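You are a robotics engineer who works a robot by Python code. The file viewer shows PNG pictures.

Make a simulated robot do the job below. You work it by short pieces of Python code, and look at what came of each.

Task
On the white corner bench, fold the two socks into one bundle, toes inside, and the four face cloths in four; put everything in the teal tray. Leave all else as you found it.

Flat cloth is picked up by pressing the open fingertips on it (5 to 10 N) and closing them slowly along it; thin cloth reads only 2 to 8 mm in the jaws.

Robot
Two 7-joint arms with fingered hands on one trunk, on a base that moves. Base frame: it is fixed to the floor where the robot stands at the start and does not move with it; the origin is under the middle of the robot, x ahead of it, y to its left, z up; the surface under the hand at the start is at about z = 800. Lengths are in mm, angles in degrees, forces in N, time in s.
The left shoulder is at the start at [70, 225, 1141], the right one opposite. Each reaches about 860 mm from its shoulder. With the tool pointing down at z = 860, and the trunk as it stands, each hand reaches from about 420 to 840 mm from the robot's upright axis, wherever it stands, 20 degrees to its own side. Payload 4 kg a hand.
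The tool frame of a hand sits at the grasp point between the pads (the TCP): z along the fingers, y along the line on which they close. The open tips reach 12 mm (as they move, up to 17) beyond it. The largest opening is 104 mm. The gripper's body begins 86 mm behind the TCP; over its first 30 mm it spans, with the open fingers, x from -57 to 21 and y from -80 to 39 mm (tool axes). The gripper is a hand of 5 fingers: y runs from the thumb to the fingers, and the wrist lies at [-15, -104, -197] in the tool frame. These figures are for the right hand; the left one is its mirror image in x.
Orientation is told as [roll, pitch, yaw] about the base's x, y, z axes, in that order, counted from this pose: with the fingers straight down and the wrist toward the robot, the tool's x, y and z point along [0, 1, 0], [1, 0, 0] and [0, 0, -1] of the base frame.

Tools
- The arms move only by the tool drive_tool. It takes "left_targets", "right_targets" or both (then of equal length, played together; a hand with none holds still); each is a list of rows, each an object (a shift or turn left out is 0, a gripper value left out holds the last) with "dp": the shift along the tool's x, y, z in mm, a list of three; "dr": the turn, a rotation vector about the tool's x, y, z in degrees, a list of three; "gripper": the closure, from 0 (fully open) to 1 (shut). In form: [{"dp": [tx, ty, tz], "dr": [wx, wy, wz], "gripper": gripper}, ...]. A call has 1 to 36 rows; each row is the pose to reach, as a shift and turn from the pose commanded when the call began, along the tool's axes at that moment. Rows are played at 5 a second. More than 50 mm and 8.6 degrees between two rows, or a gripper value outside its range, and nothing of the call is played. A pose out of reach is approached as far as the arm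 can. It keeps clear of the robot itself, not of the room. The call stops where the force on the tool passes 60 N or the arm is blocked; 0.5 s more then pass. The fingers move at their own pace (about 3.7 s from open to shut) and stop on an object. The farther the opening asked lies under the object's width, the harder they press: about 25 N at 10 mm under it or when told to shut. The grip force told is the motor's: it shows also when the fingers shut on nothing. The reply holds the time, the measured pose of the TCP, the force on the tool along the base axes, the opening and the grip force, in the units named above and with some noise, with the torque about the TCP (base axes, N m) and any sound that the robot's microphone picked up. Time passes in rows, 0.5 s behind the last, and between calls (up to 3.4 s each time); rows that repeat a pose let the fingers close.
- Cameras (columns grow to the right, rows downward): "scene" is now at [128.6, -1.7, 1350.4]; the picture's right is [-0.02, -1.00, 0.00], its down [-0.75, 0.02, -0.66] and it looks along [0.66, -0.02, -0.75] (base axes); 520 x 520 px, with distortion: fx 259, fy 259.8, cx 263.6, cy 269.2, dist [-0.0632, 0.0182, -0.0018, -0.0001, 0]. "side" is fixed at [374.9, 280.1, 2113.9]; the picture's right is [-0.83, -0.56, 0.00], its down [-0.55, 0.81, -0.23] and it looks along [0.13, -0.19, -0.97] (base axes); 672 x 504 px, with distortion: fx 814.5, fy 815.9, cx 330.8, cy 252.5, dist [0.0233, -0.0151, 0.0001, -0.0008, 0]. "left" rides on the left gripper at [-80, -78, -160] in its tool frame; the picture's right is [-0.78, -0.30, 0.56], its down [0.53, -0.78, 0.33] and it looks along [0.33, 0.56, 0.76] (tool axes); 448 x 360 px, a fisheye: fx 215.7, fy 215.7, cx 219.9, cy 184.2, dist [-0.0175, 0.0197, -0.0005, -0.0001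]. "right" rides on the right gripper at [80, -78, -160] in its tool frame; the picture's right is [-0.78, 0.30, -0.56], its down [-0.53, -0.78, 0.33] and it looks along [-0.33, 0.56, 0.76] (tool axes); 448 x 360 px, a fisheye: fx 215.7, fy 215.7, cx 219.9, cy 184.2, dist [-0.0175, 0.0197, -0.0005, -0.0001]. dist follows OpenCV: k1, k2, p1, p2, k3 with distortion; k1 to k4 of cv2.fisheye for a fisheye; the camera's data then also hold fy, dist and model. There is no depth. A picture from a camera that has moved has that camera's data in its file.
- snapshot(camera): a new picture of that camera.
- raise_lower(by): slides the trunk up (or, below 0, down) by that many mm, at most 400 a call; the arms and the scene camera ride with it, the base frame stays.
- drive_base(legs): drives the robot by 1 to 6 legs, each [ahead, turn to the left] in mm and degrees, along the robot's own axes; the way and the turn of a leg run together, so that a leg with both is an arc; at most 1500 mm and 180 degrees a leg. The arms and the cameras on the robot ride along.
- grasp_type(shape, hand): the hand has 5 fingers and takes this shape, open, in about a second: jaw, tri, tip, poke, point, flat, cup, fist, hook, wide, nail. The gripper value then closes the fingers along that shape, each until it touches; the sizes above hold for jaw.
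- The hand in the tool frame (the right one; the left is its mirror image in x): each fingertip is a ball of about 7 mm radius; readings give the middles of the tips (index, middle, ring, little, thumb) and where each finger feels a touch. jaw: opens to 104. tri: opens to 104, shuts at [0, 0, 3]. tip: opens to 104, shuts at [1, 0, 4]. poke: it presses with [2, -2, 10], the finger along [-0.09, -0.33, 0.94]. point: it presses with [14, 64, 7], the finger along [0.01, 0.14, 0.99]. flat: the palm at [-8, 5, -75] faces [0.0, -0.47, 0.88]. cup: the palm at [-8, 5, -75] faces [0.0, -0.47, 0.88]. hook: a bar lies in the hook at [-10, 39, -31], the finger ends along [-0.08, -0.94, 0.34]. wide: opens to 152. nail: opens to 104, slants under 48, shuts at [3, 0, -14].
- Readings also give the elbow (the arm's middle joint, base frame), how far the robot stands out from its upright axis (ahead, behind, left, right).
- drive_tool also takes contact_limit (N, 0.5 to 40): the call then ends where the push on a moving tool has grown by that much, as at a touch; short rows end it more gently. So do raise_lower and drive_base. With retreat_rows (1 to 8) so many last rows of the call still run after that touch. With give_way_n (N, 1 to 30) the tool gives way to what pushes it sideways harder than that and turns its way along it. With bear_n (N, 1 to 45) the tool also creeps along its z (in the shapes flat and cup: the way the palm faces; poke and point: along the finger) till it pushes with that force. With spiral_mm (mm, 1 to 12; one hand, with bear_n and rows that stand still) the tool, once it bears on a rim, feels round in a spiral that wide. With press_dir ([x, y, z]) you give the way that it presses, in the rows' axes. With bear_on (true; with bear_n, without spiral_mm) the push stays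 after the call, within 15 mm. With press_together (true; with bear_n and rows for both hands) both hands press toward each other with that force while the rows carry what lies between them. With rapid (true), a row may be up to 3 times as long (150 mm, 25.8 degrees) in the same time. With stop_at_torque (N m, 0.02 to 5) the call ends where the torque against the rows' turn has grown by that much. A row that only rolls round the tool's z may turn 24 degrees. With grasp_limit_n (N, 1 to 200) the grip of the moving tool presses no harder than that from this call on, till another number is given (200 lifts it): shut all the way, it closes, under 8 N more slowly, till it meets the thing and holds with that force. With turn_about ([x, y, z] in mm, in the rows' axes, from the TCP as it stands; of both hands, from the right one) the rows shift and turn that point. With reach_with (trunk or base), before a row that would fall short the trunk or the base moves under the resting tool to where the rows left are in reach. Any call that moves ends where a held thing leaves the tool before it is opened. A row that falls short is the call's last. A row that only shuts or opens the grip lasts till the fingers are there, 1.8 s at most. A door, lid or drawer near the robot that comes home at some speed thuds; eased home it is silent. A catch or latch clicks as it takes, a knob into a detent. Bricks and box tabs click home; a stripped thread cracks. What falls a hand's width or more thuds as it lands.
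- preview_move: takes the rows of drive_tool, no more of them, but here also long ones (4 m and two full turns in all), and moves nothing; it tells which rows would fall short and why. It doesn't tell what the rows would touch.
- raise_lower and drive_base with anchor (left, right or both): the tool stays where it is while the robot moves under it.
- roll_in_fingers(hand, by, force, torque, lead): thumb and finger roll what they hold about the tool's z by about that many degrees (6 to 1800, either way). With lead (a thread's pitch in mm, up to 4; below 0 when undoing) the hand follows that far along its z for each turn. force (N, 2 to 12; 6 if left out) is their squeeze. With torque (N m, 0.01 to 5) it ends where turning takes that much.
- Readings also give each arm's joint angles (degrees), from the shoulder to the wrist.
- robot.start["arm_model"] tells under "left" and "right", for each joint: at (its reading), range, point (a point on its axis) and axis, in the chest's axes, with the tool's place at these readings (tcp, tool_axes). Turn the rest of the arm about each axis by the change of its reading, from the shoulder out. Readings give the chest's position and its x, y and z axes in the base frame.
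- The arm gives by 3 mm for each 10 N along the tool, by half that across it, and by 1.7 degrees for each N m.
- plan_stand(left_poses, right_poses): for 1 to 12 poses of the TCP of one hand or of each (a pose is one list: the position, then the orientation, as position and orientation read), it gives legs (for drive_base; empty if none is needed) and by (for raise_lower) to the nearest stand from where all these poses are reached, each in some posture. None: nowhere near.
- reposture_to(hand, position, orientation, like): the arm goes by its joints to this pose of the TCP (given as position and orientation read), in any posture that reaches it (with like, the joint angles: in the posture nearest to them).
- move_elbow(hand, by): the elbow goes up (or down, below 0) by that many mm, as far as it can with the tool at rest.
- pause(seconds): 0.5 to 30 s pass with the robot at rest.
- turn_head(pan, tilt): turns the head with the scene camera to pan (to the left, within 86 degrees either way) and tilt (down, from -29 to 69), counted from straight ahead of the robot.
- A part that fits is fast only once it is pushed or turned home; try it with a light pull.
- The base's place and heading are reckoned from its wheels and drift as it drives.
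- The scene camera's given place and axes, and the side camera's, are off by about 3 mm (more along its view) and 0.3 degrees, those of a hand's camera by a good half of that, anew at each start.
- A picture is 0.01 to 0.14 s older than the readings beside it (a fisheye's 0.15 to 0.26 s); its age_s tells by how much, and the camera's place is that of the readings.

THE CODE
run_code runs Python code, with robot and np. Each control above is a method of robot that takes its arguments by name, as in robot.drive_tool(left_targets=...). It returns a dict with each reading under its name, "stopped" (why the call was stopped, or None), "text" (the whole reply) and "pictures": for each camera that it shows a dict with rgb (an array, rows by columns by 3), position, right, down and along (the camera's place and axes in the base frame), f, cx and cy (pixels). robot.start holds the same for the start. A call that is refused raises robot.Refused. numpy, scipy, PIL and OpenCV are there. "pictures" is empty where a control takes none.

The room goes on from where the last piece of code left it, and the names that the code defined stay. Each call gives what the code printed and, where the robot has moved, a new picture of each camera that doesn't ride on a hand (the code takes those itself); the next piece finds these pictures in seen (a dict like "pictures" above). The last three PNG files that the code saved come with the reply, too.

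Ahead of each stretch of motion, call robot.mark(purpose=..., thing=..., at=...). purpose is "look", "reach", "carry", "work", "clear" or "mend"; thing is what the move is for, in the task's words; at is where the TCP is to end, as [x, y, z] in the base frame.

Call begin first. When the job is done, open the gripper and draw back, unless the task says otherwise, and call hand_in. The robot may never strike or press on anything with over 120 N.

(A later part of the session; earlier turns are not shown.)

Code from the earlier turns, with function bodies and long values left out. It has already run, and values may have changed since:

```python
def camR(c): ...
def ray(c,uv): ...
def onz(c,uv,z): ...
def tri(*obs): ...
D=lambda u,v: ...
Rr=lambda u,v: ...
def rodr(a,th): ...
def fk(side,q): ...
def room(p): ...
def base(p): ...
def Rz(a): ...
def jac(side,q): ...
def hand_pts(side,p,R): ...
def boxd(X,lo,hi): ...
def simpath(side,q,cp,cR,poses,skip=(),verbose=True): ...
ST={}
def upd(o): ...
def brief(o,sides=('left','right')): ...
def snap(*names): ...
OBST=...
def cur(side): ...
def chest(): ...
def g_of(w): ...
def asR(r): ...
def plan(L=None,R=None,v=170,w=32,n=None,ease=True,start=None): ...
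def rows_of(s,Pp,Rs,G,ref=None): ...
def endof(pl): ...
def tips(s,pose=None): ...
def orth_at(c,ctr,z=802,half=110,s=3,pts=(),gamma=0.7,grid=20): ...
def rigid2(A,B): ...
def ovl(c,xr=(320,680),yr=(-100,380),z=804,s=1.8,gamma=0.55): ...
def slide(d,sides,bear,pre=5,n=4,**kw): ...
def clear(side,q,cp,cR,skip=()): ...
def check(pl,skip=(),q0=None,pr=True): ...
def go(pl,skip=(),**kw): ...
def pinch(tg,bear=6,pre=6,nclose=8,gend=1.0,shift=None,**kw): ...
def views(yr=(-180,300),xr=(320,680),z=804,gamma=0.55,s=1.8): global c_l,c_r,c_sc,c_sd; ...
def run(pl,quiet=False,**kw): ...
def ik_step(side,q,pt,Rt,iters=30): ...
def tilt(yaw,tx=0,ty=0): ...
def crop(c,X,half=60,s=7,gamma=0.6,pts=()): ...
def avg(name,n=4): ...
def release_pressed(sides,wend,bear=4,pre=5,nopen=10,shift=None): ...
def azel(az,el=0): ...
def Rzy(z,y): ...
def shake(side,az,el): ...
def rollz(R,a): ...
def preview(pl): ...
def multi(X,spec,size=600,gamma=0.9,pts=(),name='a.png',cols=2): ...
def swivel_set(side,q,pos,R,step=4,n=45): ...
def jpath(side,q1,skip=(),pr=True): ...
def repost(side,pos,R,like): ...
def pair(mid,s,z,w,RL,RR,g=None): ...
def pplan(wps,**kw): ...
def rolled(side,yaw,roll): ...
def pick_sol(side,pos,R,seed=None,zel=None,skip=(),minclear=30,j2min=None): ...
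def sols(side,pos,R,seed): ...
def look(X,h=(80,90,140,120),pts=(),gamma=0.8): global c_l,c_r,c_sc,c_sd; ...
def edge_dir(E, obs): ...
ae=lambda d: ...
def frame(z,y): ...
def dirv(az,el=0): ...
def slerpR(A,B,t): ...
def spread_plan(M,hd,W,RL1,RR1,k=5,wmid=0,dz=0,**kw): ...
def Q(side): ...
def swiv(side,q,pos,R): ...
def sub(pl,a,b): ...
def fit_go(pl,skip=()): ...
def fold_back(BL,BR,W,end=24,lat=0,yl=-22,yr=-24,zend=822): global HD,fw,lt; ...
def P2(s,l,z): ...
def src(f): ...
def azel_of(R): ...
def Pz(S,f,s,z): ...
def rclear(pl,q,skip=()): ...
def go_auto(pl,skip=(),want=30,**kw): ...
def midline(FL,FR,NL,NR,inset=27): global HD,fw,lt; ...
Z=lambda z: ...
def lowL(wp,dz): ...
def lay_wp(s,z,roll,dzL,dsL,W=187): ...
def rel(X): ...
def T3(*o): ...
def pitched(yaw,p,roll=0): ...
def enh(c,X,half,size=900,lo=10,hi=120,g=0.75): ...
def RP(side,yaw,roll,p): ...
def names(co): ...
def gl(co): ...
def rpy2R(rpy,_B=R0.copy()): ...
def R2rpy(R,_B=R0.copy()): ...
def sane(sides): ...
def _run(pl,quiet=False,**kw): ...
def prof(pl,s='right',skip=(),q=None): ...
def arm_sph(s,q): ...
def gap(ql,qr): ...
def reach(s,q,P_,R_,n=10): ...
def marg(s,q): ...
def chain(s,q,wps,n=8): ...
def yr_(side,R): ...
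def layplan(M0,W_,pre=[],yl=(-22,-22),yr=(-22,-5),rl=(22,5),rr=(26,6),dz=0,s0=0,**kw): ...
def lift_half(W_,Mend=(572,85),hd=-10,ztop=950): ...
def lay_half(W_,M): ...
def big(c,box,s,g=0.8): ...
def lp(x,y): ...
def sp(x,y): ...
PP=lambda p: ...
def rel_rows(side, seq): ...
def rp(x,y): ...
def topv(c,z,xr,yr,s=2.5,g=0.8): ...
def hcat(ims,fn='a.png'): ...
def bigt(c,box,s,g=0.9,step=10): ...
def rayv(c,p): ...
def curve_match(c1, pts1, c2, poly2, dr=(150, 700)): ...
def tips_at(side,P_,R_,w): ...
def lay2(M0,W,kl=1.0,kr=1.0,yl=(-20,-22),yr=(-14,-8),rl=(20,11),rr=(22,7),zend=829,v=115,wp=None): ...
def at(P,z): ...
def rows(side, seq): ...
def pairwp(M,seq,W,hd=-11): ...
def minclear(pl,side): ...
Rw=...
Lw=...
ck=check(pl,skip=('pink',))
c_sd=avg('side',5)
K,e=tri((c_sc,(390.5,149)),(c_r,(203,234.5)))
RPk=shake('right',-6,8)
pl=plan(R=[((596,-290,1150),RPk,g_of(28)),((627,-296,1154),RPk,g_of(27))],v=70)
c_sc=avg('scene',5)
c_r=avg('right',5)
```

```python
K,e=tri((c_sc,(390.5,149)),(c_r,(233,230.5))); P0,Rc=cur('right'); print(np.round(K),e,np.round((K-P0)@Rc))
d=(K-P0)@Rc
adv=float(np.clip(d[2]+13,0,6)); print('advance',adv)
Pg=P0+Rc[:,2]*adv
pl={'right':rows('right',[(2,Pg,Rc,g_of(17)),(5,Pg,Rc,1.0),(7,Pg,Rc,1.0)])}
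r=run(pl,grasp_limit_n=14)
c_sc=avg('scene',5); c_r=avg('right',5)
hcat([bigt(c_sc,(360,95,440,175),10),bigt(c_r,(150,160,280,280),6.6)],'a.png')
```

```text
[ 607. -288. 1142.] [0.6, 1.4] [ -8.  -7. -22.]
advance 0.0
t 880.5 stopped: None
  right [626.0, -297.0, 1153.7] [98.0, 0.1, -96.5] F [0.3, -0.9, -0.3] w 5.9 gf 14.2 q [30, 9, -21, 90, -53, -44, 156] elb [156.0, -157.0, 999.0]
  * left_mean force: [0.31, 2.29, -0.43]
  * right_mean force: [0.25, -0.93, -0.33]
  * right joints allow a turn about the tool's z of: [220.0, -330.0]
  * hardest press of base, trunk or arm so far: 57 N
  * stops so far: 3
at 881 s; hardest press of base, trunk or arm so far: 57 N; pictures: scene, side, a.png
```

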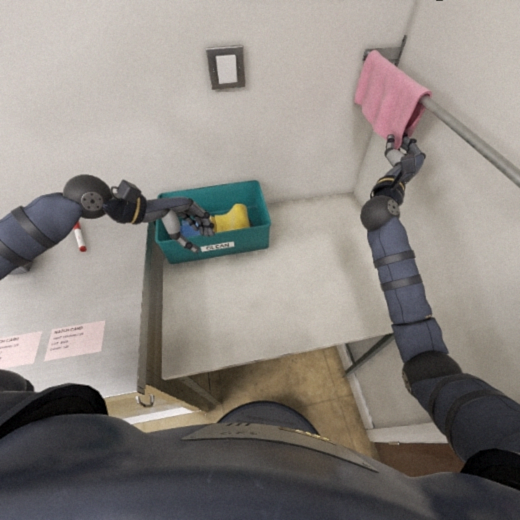

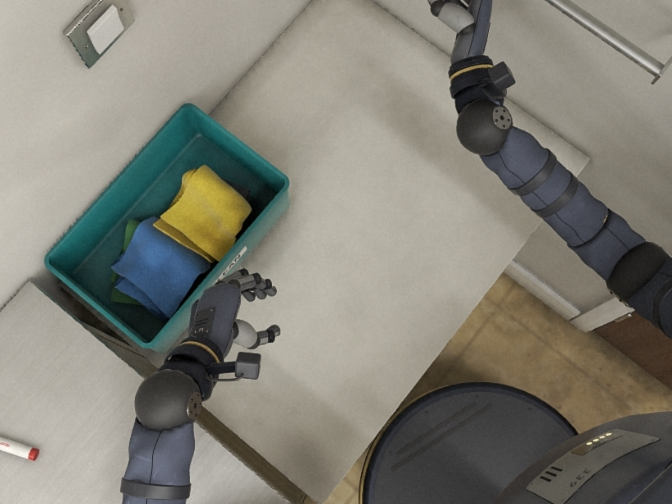

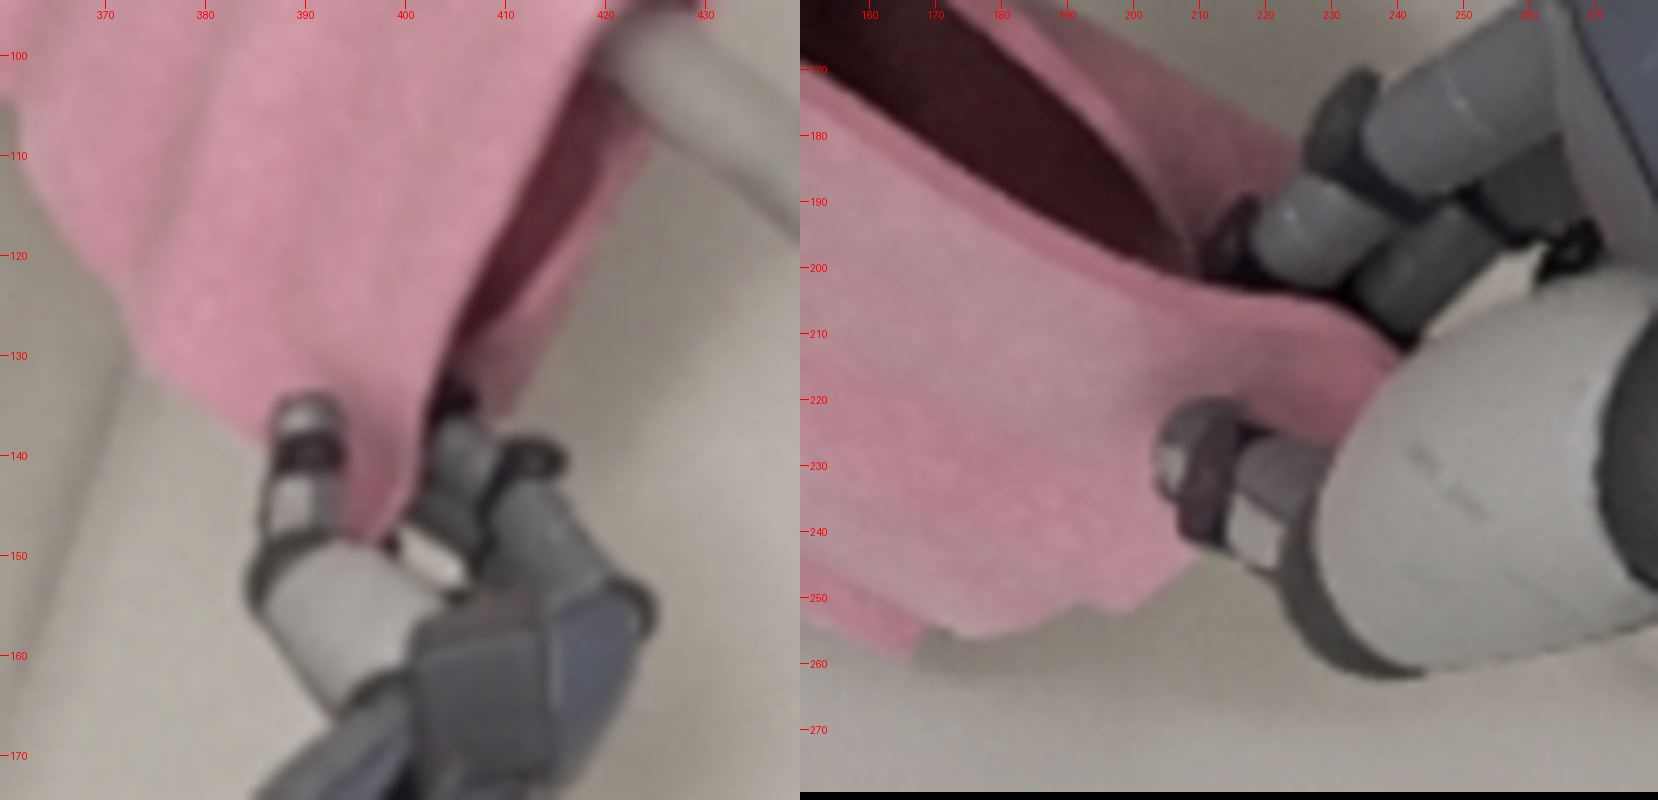

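```python
Rw=[((606,-240,1148),shake('right',4,0),1.0),((575,-160,1160),shake('right',20,-10),1.0),((540,-75,1182),shake('right',37,-19),1.0),((510,0,1200),shake('right',50,-25),1.0)]
pl=plan(R=Rw,v=140,w=30)
OBST_pink=OBST.get('pink')
check(pl,skip=('pink',)); prof(pl,'right',skip=('pink',))
```

```text
right rows 14 maxerr 0.1 q [45, 27, -41, 131, 26, -74, 108] elb [ 159. -259. 1071.] worst ('wallR', 4, 10) min|j6| 45
hands gap min 205 at 13 OK
[('wallR', 49), ('wallR', 55), ('rail', 68), ('rail', 69), ('rail', 68), ('wallR', 58), ('wallR', 44), ('wallR', 31), ('wallR', 20), ('wallR', 12), ('wallR', 6), ('wallR', 4), ('wallR', 4), ('wallR', 6), ('wallR', 7)]
at 881 s; hardest press of base, trunk or arm so far: 57 N; pictures: none, as the robot has not moved
```

```python
def mc(pl,side):
    sv=OBST.pop('pink',None)
    try: return minclear(pl,side)
    finally:
        if sv is not None: OBST['pink']=sv
for end,az,el in [((520,10,1190),42,-18),((530,20,1190),45,-20),((530,30,1180),50,-15),((520,20,1180),38,-22),((540,30,1190),50,-25)]:
    e_=np.array(end,float); s_=np.array([606,-240,1148.])
    Rw=[(s_,shake('right',3,1),1.0)]+[(s_+(e_-s_)*f,shake('right',3+(az-3)*f,1+(el-1)*f),1.0) for f in (.33,.66,1)]
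    p_=plan(R=Rw,v=140,w=30); print(end,az,el,mc(p_,'right'))
```

```text
(520, 10, 1190) 42 -18 (('wallR', 45), 0.2, array([ 37.,  20., -43., 132.,   7., -73., 114.]), 73)
(530, 20, 1190) 45 -20 (('wallR', 42), 0.2, array([ 40.,  19., -44., 129.,  11., -73., 112.]), 73)
(530, 30, 1180) 50 -15 (('wallR', 29), 0.2, array([ 38.,  24., -46., 127.,  13., -60., 115.]), 60)
(520, 20, 1180) 38 -22 (('wallR', 56), 0.2, array([ 36.,  14., -45., 131.,   1., -82., 111.]), 82)
(540, 30, 1190) 50 -25 (('wallR', 32), 0.2, array([ 46.,  20., -45., 125.,  20., -73., 108.]), 73)
at 881 s; hardest press of base, trunk or arm so far: 57 N; pictures: none, as the robot has not moved
```

```python
e_=np.array([528,15,1188.]); s_=np.array([606,-240,1148.]); az,el=46,-20
Rw=[(s_,shake('right',3,1),1.0)]+[(s_+(e_-s_)*f,shake('right',3+(az-3)*f,1+(el-1)*f),1.0) for f in (.33,.66,1)]
pl=plan(R=Rw,v=125,w=30)
OBST.pop('pink',None)
robot.mark(purpose='carry',thing='pink face cloth',at=[528,15,1188])
r=go(pl)
pz=robot.pause(seconds=1.0) if False else None
look((530,20,1040),h=(110,130,170,180),gamma=0.95)
```

```text
right rows 15 maxerr 0.1 q [40, 21, -43, 129, 13, -71, 112] elb [ 161. -227. 1043.] worst ('wallR', 36, 11) min|j6| 45
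hands gap min 178 at 14 OK
t 884.0 stopped: None
  right [526.9, 15.1, 1188.4] [70.0, 0.2, -43.7] F [1.5, -4.5, -0.7] w 5.2 gf 13.8 q [40, 22, -44, 129, 14, -71, 112] elb [160.0, -230.0, 1045.1]
  * right joints allow a turn about the tool's z of: [80.0, -350.0]
  * hardest press of base, trunk or arm so far: 57 N
  * stops so far: 3
at 885 s; hardest press of base, trunk or arm so far: 57 N; pictures: scene, side, a.png
```

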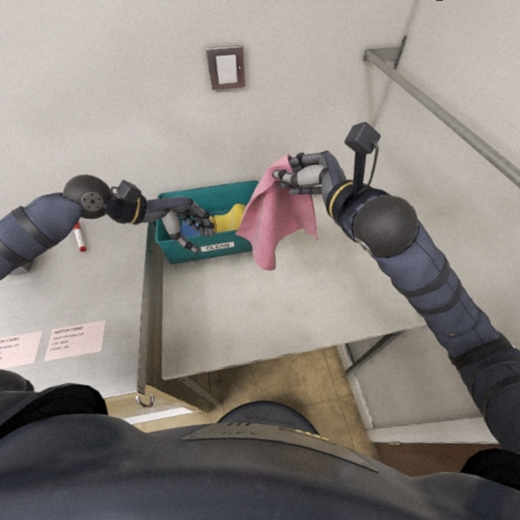

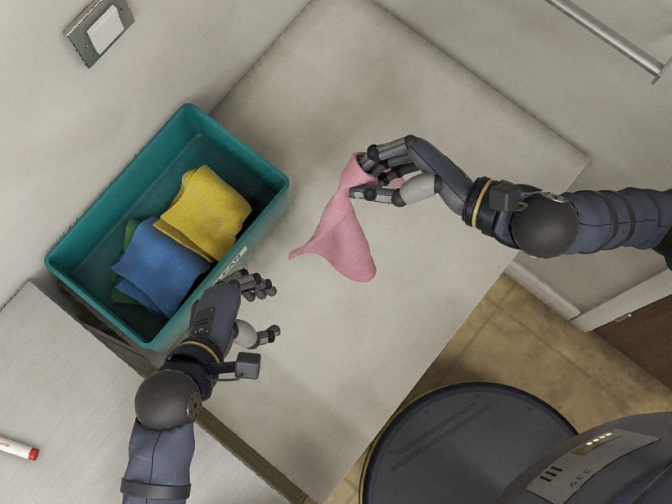

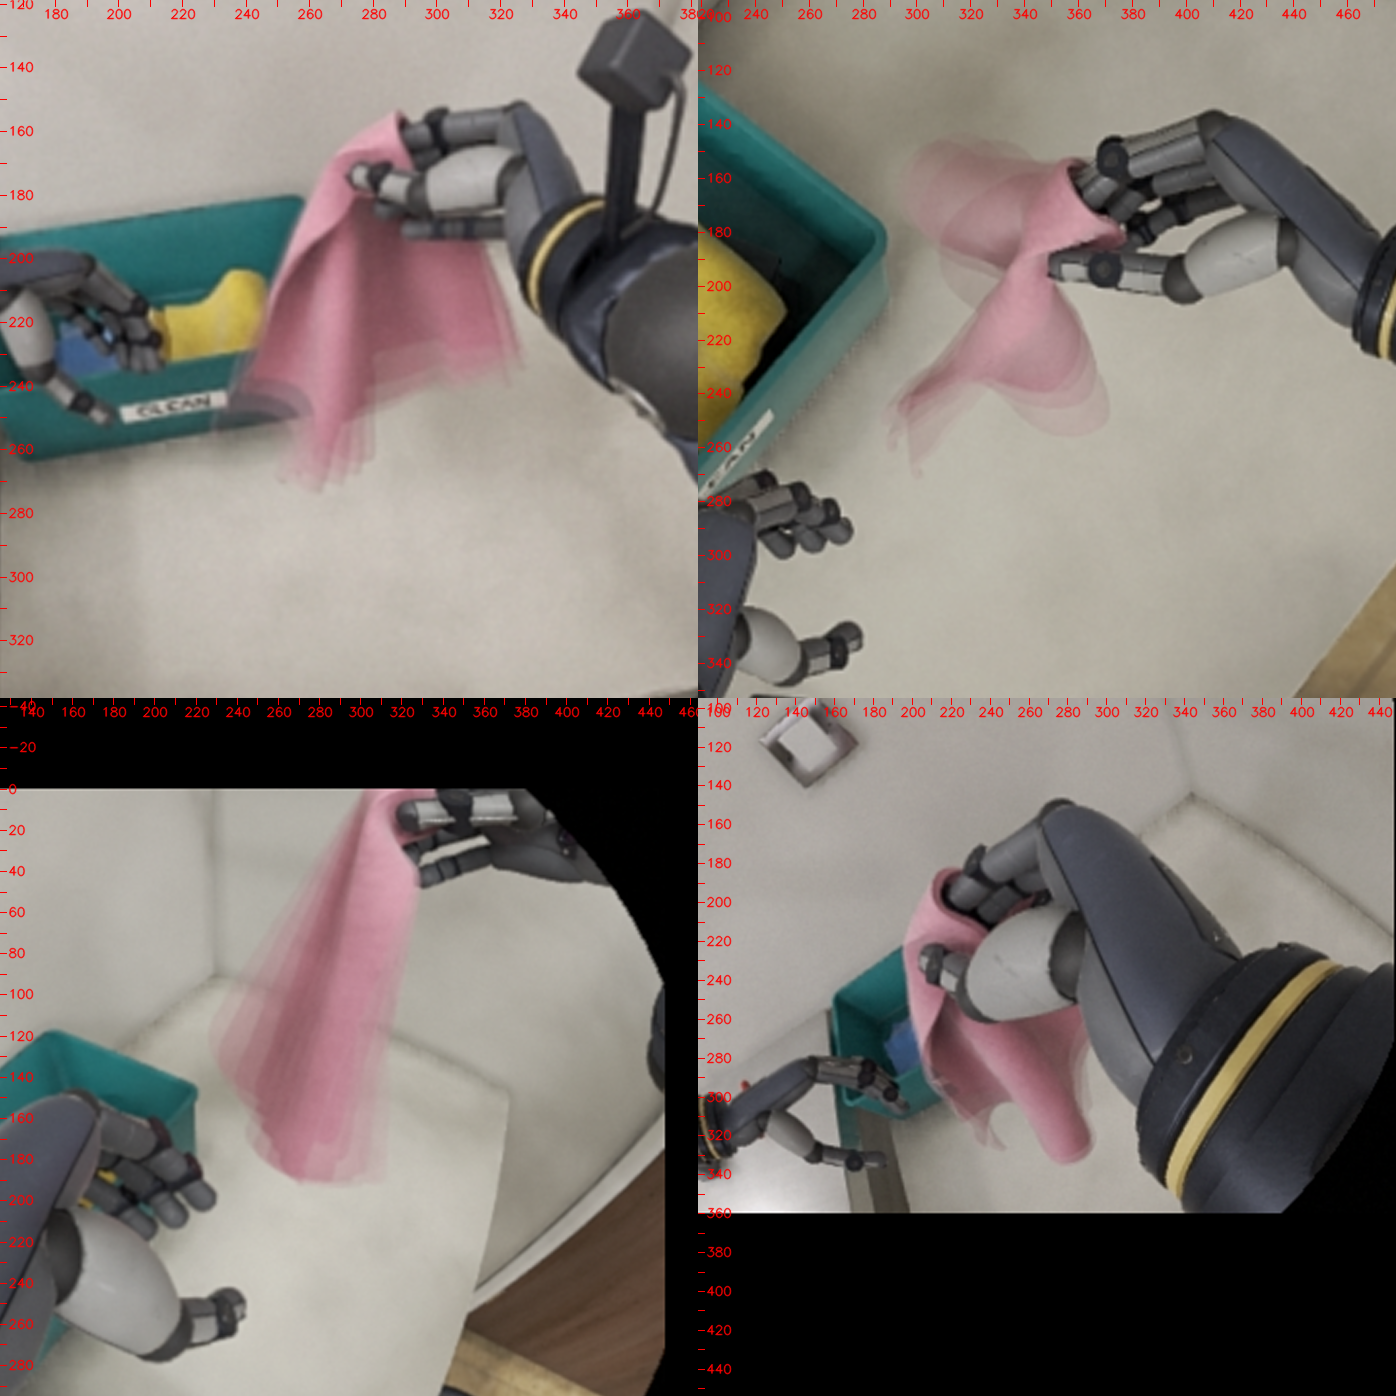

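```python
c_sc=avg('scene',5); c_sd=avg('side',5); c_l=avg('left',5); c_r=avg('right',5)
hcat([bigt(c_sc,(215,145,335,285),6.3),bigt(c_l,(200,0,360,220),4)],'a.png')
hcat([bigt(c_r,(170,180,320,350),5),bigt(c_sd,(270,130,400,290),5.3)],'o1.png')
```

```text
at 890 s; hardest press of base, trunk or arm so far: 57 N; pictures: a.png, o1.png
```

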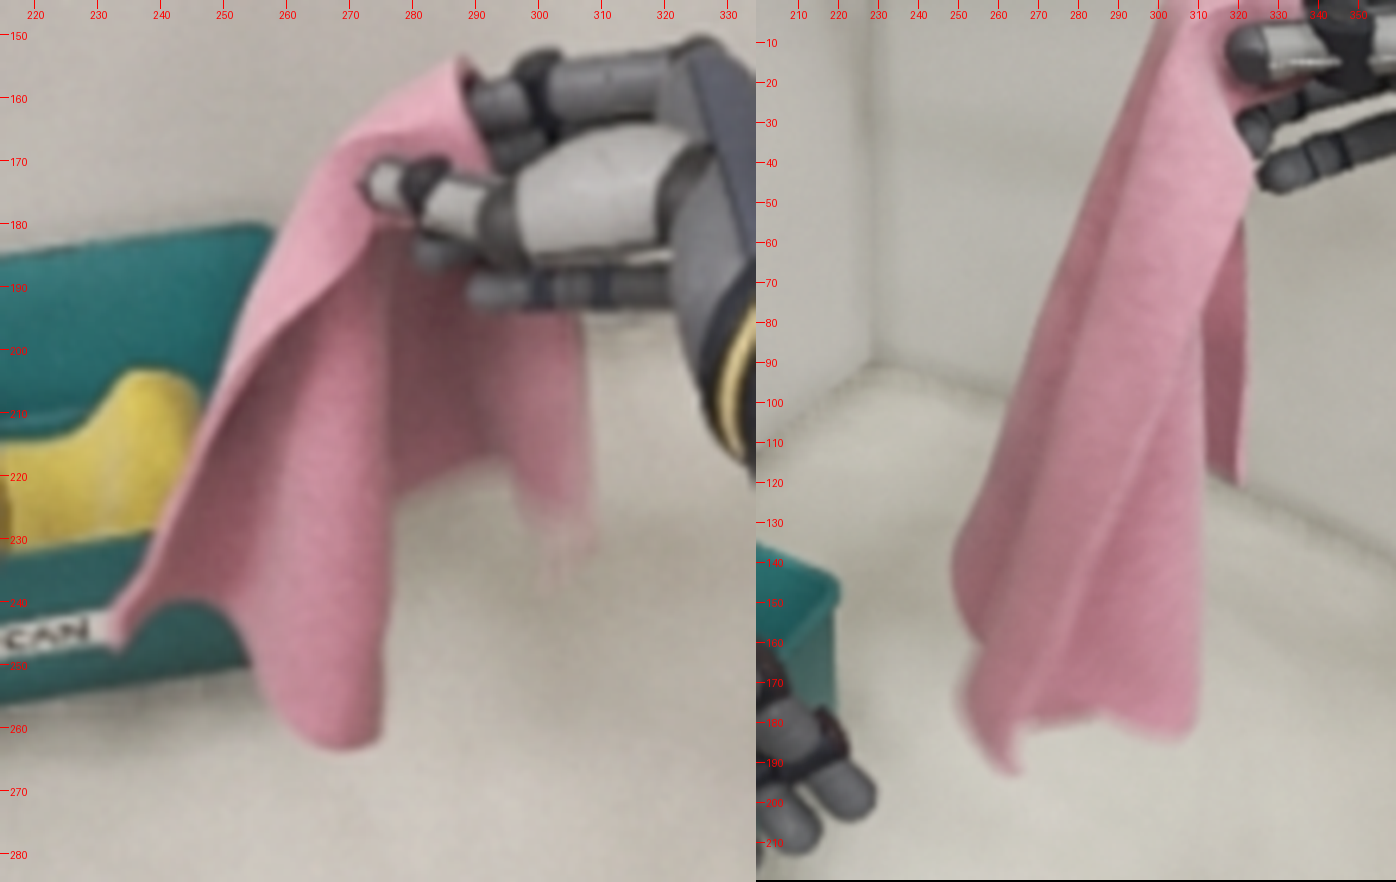

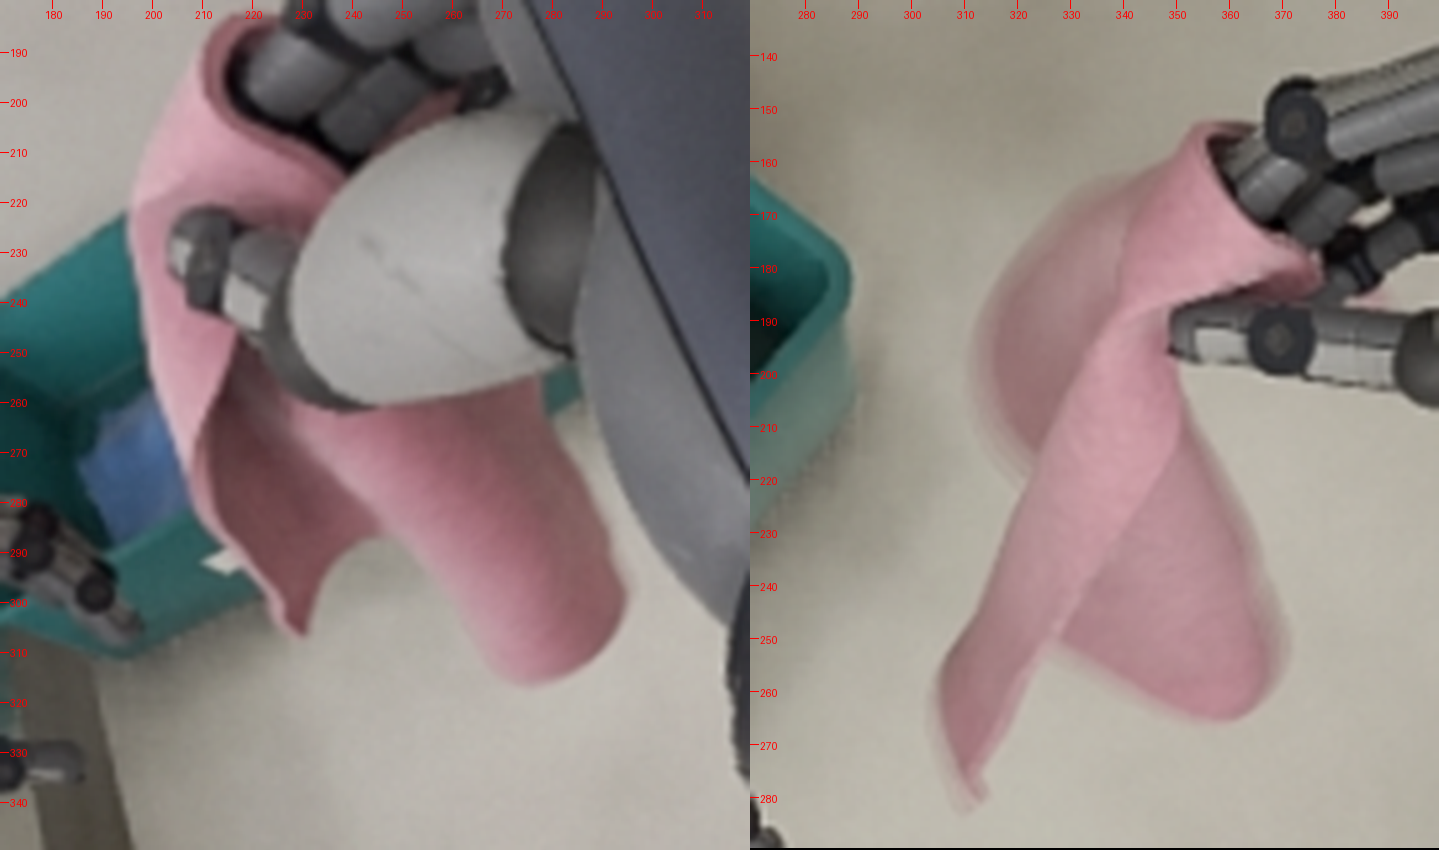

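```python
c_sc=avg('scene',5); c_sd=avg('side',5); c_l=avg('left',5); c_r=avg('right',5)
hcat([bigt(c_sc,(215,195,285,275),10),bigt(c_l,(225,120,325,210),9)],'a.png')
hcat([bigt(c_r,(190,250,280,330),9),bigt(c_sd,(285,215,375,295),9)],'o1.png')
```

```text
at 894 s; hardest press of base, trunk or arm so far: 57 N; pictures: a.png, o1.png
```

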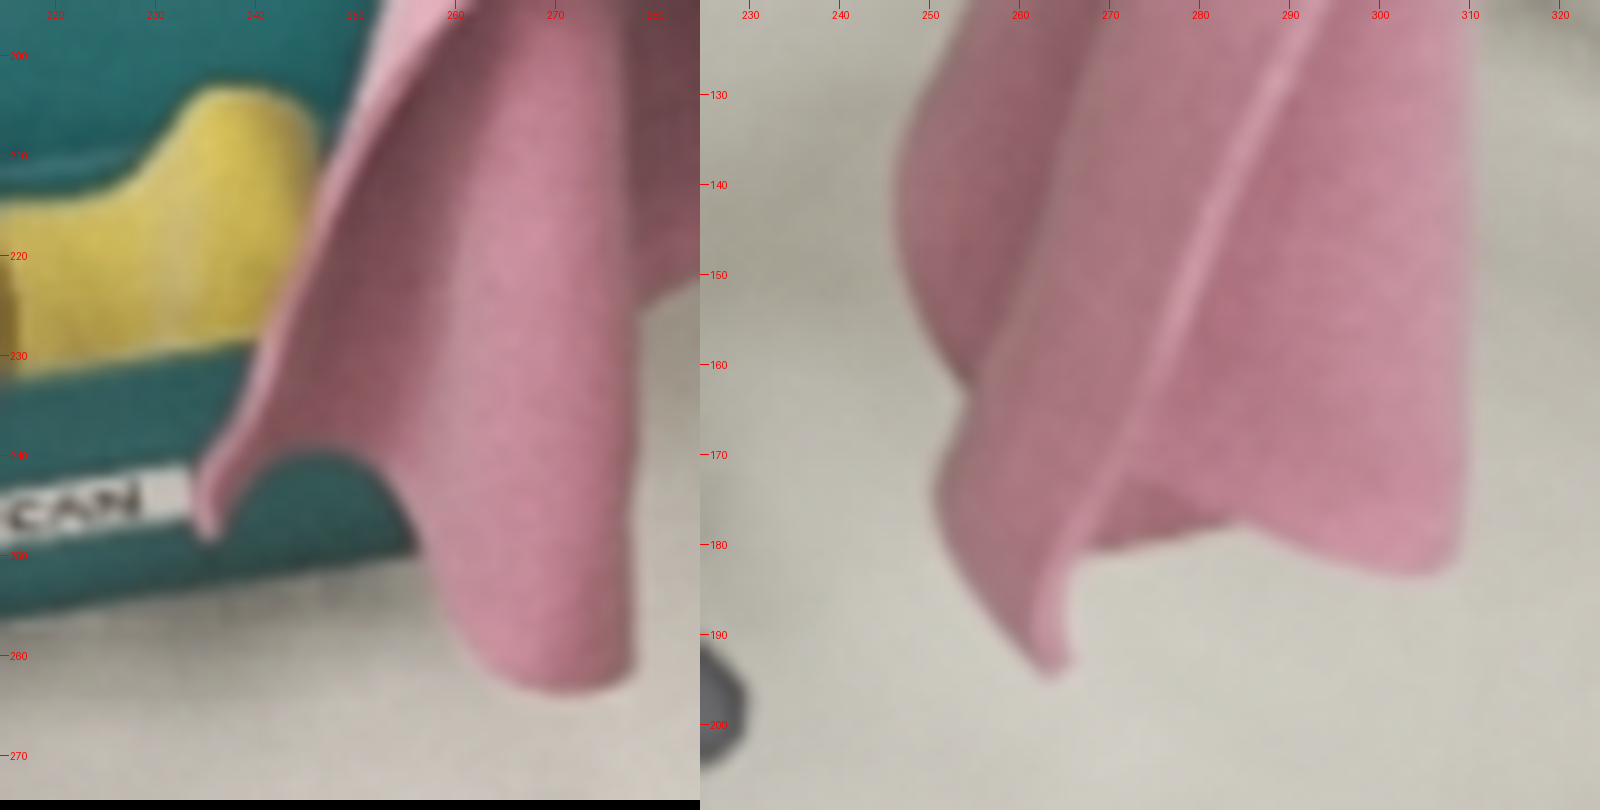

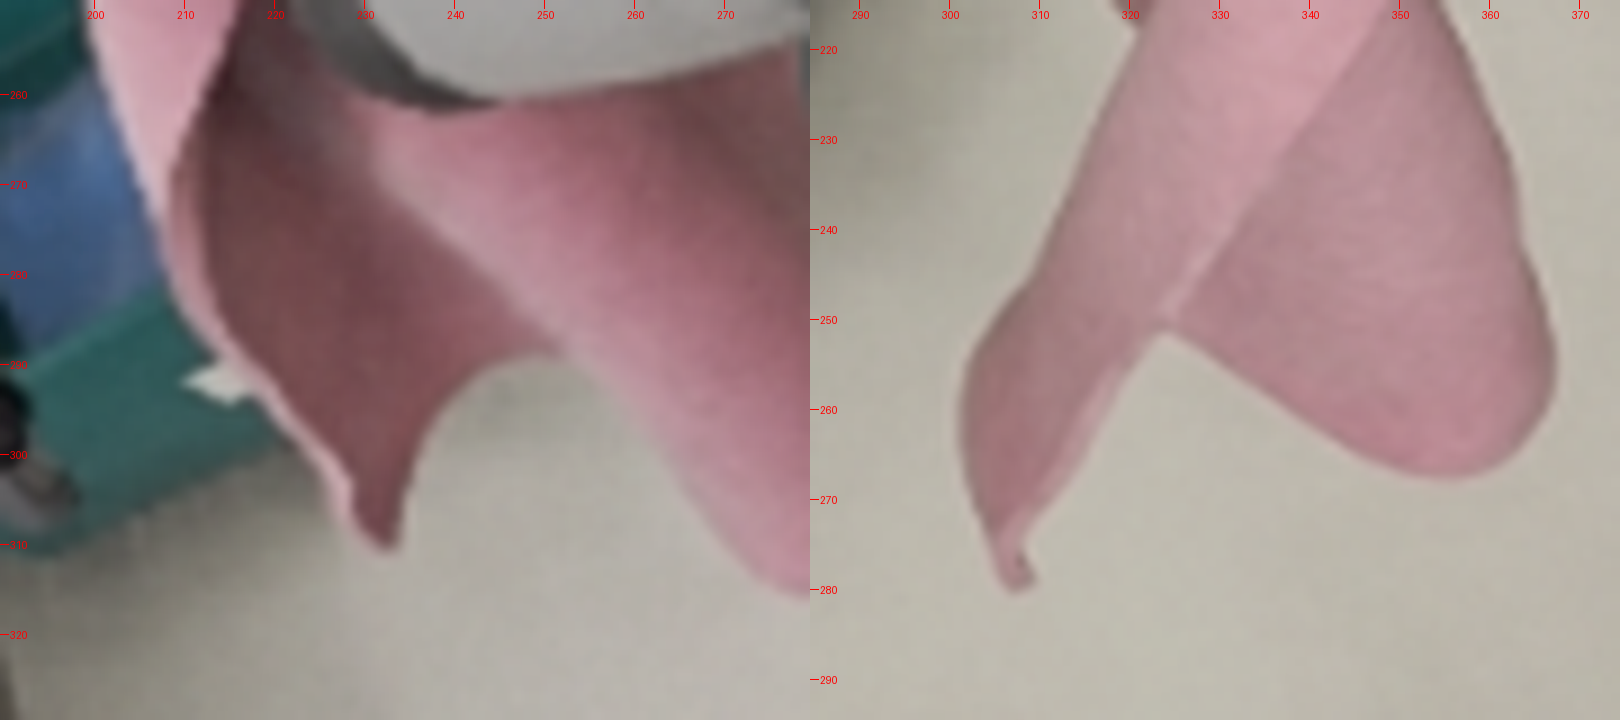

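```python
E0,e=tri((c_sc,(235.3,248.5)),(c_l,(263.5,195)),(c_r,(232.8,310.5)),(c_sd,(308,280))); print('ear',np.round(E0),np.round(e,1), 'dist to grip',np.linalg.norm(E0-cur('right')[0]))
print('top edge'); Te=curve_match(c_l,[(263,185),(268,175),(274,160),(281,143),(289,128)],c_sc,[(235,247),(234.5,243),(239,235),(242,227),(246,216),(251,206),(258,197)],dr=(150,450))
print('top edge sd'); curve_match(c_l,[(263,185),(268,175),(274,160),(281,143),(289,128)],c_sd,[(307,278),(308,272),(313,266),(318,256),(324,249),(335,235),(348,217)],dr=(150,450))
print('lower edge'); Le=curve_match(c_r,[(234,304),(237,297),(242,291),(250,289)],c_sc,[(236,247),(238,243),(241,240),(246,239),(251,240.5),(255,245)],dr=(200,500))
print('lower edge l/sd'); curve_match(c_l,[(258,189),(253,182),(251,174)],c_sd,[(306,279),(303,271),(301,262),(302,254),(309,246)],dr=(150,450))
```

```text
ear [536. 110. 996.] [0.5 0.4 1.  1.4] dist to grip 214.2692231749582
top edge
(263, 185) [ 539.  108. 1011.] 0.2
(268, 175) [ 537.  103. 1025.] 0.1
(274, 160) [ 536.   95. 1043.] 0.1
(281, 143) [ 534.   88. 1063.] 0.0
(289, 128) [ 530.   84. 1081.] 0.2
top edge sd
(263, 185) [ 539.  108. 1011.] 0.0
(268, 175) [ 535.  112. 1037.] 0.1
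(274, 160) [545.  37. 981.] 0.1
(281, 143) [ 532.  102. 1076.] 0.0
(289, 128) [ 526.  122. 1111.] 0.0
lower edge
(234, 304) [ 528.   91. 1030.] 0.0
(237, 297) [555.  96. 992.] 0.0
(242, 291) [560.  83. 993.] 0.0
(250, 289) [555.  69. 991.] 0.0
lower edge l/sd
(258, 189) [544. 107. 999.] 0.1
(253, 182) [554.  99. 998.] 0.0
(251, 174) [570.  62. 962.] 0.1
at 894 s; hardest press of base, trunk or arm so far: 57 N; pictures: none, as the robot has not moved
```

```python
cp_,cR_=chest(); ql=np.array(ST['left_joint angles'],float); qr=np.array(ST['right_joint angles'],float)
for az in (-60,-70,-80,-90):
    for el in (-20,-35,-50):
        R_=shake('left',az,el)
        q,e=reach('left',ql,np.array([545,100,1012.]),R_,25)
        print(az,el,round(float(e),1),np.round(q).astype(int).tolist(),clear('left',q,cp_,cR_)[:2],round(float(gap(q,qr))))
```

```text
-60 -20 0.0 [-12, 10, -22, 130, -31, -49, 111] ('counter', 40) 140
-60 -35 0.0 [8, 26, -38, 133, -22, -81, 117] ('counter', -7) 94
-60 -50 0.0 [26, 30, -49, 131, -7, -102, 117] ('counter', 32) 48
-70 -20 0.0 [-11, 17, -18, 130, -14, -44, 104] ('counter', 29) 153
-70 -35 0.0 [7, 32, -33, 133, -10, -71, 112] ('counter', 9) 109
-70 -50 0.0 [25, 36, -46, 133, 1, -91, 112] ('counter', 45) 63
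-80 -20 0.0 [-8, 26, -16, 128, 4, -38, 98] ('counter', 24) 165
-80 -35 0.0 [7, 39, -30, 132, 2, -60, 107] ('counter', 30) 121
-80 -50 0.0 [25, 41, -43, 132, 10, -80, 106] ('counter', 62) 76
-90 -20 0.0 [-4, 36, -18, 125, 22, -31, 90] ('counter', 30) 170
-90 -35 0.0 [9, 45, -29, 129, 16, -50, 99] ('counter', 56) 132
-90 -50 0.0 [25, 47, -41, 131, 20, -69, 98] ('counter', 82) 88
at 894 s; hardest press of base, trunk or arm so far: 57 N; pictures: none, as the robot has not moved
```

```python
RE=shake('left',-80,-42); TE=np.array([547,95.5,1013.5])
pre=TE-RE[:,2]*45
pl=plan(L=[(pre-RE[:,2]*25+np.array([0,12,-10]),slerpR(cur('left')[1],RE,0.75),g_of(38)),(pre,RE,g_of(38))],v=110,w=36)
ck=check(pl); prof(pl,'left'); assert ck['ok']
robot.mark(purpose='reach',thing='pink face cloth',at=list(TE))
r=go(pl)
c_sc=avg('scene',5); c_sd=avg('side',5); c_l=avg('left',5); c_r=avg('right',5)
hcat([bigt(c_sc,(195,195,275,275),10),bigt(c_l,(170,160,290,280),6.6)],'a.png')
hcat([bigt(c_r,(170,240,270,330),8),bigt(c_sd,(260,235,360,325),8)],'o1.png')
```

```text
left rows 10 maxerr 0.1 q [19, 51, -37, 139, 12, -71, 113] elb [ 374.  560. 1074.] worst ('counter', 90, 9) min|j6| 37
hands gap min 131 at 9 OK
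[('trayF', 124), ('trayF', 127), ('trayF', 132), ('trayF', 138), ('trayF', 143), ('trayF', 146), ('trayF', 149), ('trayF', 152), ('count', 128), ('count', 102), ('count', 90)]
left rows 10 maxerr 0.1 q [19, 51, -37, 139, 12, -71, 113] elb [ 374.  560. 1074.] worst ('counter', 90, 9) min|j6| 37
hands gap min 131 at 9 OK
t 896.2 stopped: None
  left [541.4, 128.2, 1044.3] [-48.0, 0.0, 10.4] F [1.1, 1.6, 0.0] w 38.1 gf 0.1 q [20, 51, -38, 139, 11, -72, 114] elb [376.0, 559.0, 1076.0]
  * left joints allow a turn about the tool's z of: [350.0, -80.0]
  * hardest press of base, trunk or arm so far: 57 N
  * stops so far: 3
at 896 s; hardest press of base, trunk or arm so far: 57 N; pictures: scene, side, a.png, o1.png
```

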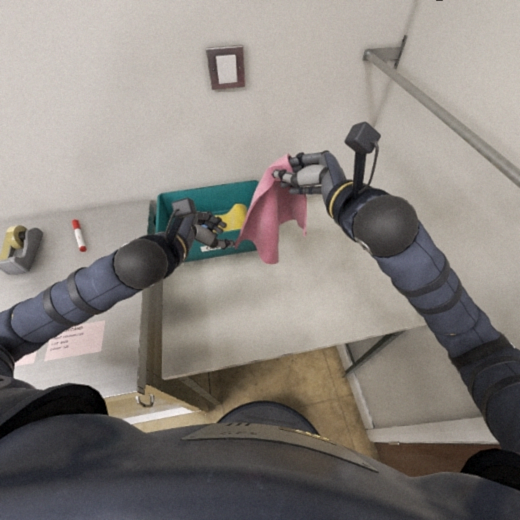

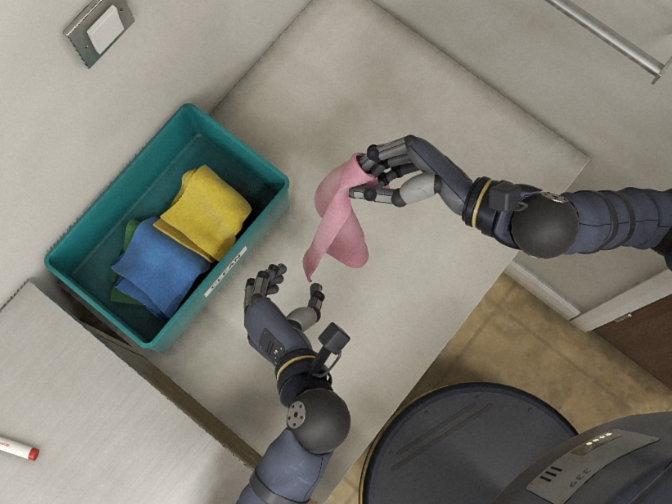

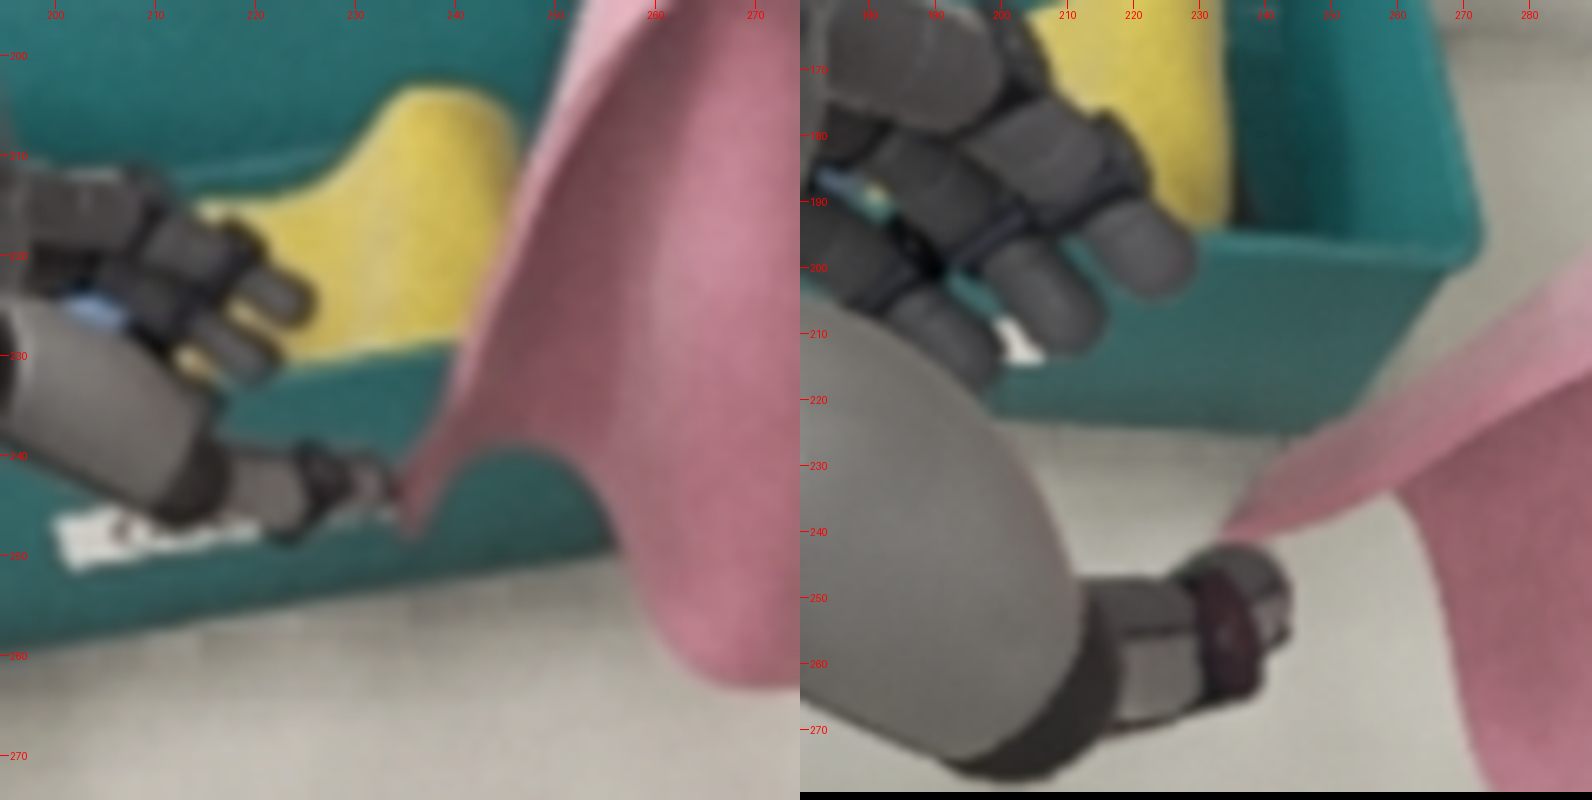

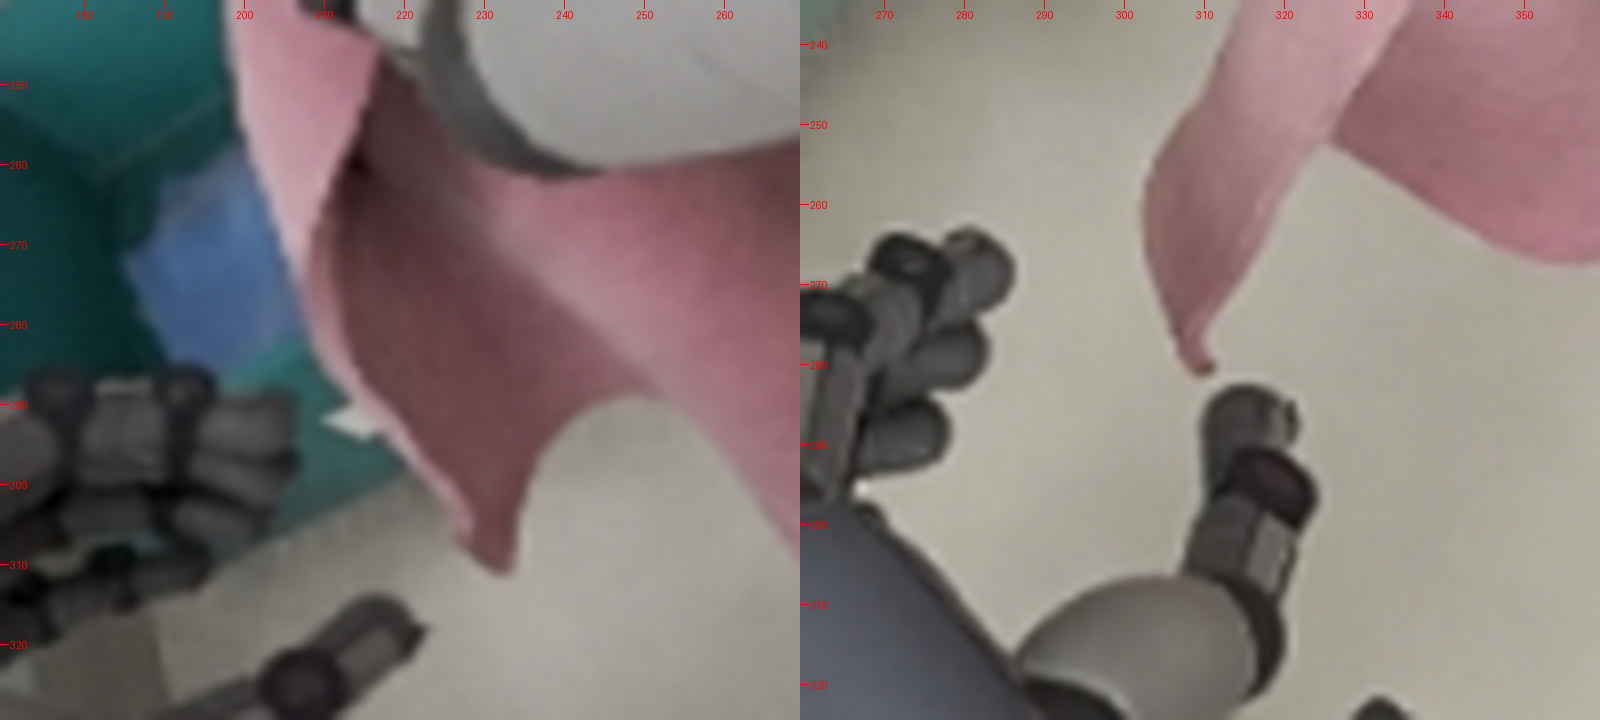

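```python
TE=np.array([543.5,94,1013.])
pl=plan(L=[((539,112,1029),RE,g_of(38)),(TE,RE,g_of(36))],v=60)
r=go(pl)
c_sc=avg('scene',5); c_sd=avg('side',5); c_l=avg('left',5); c_r=avg('right',5)
hcat([bigt(c_sc,(200,195,280,275),10),bigt(c_l,(170,160,290,280),6.6)],'a.png')
hcat([bigt(c_r,(180,245,280,335),8),bigt(c_sd,(265,225,365,315),8)],'o1.png')
```

```text
left rows 6 maxerr 0.0 q [21, 44, -43, 133, 5, -70, 113] elb [ 374.  526. 1047.] worst ('counter', 63, 5) min|j6| 70
hands gap min 96 at 5 OK
t 897.9 stopped: None
  left [543.1, 94.0, 1011.4] [-47.9, 0.0, 9.7] F [1.9, 1.3, 0.2] w 38.1 gf 0.0 q [21, 44, -44, 133, 5, -70, 113] elb [376.0, 527.0, 1048.0]
  * left joints allow a turn about the tool's z of: [340.0, -80.0]
  * hardest press of base, trunk or arm so far: 57 N
  * stops so far: 3
at 898 s; hardest press of base, trunk or arm so far: 57 N; pictures: scene, side, a.png, o1.png
```

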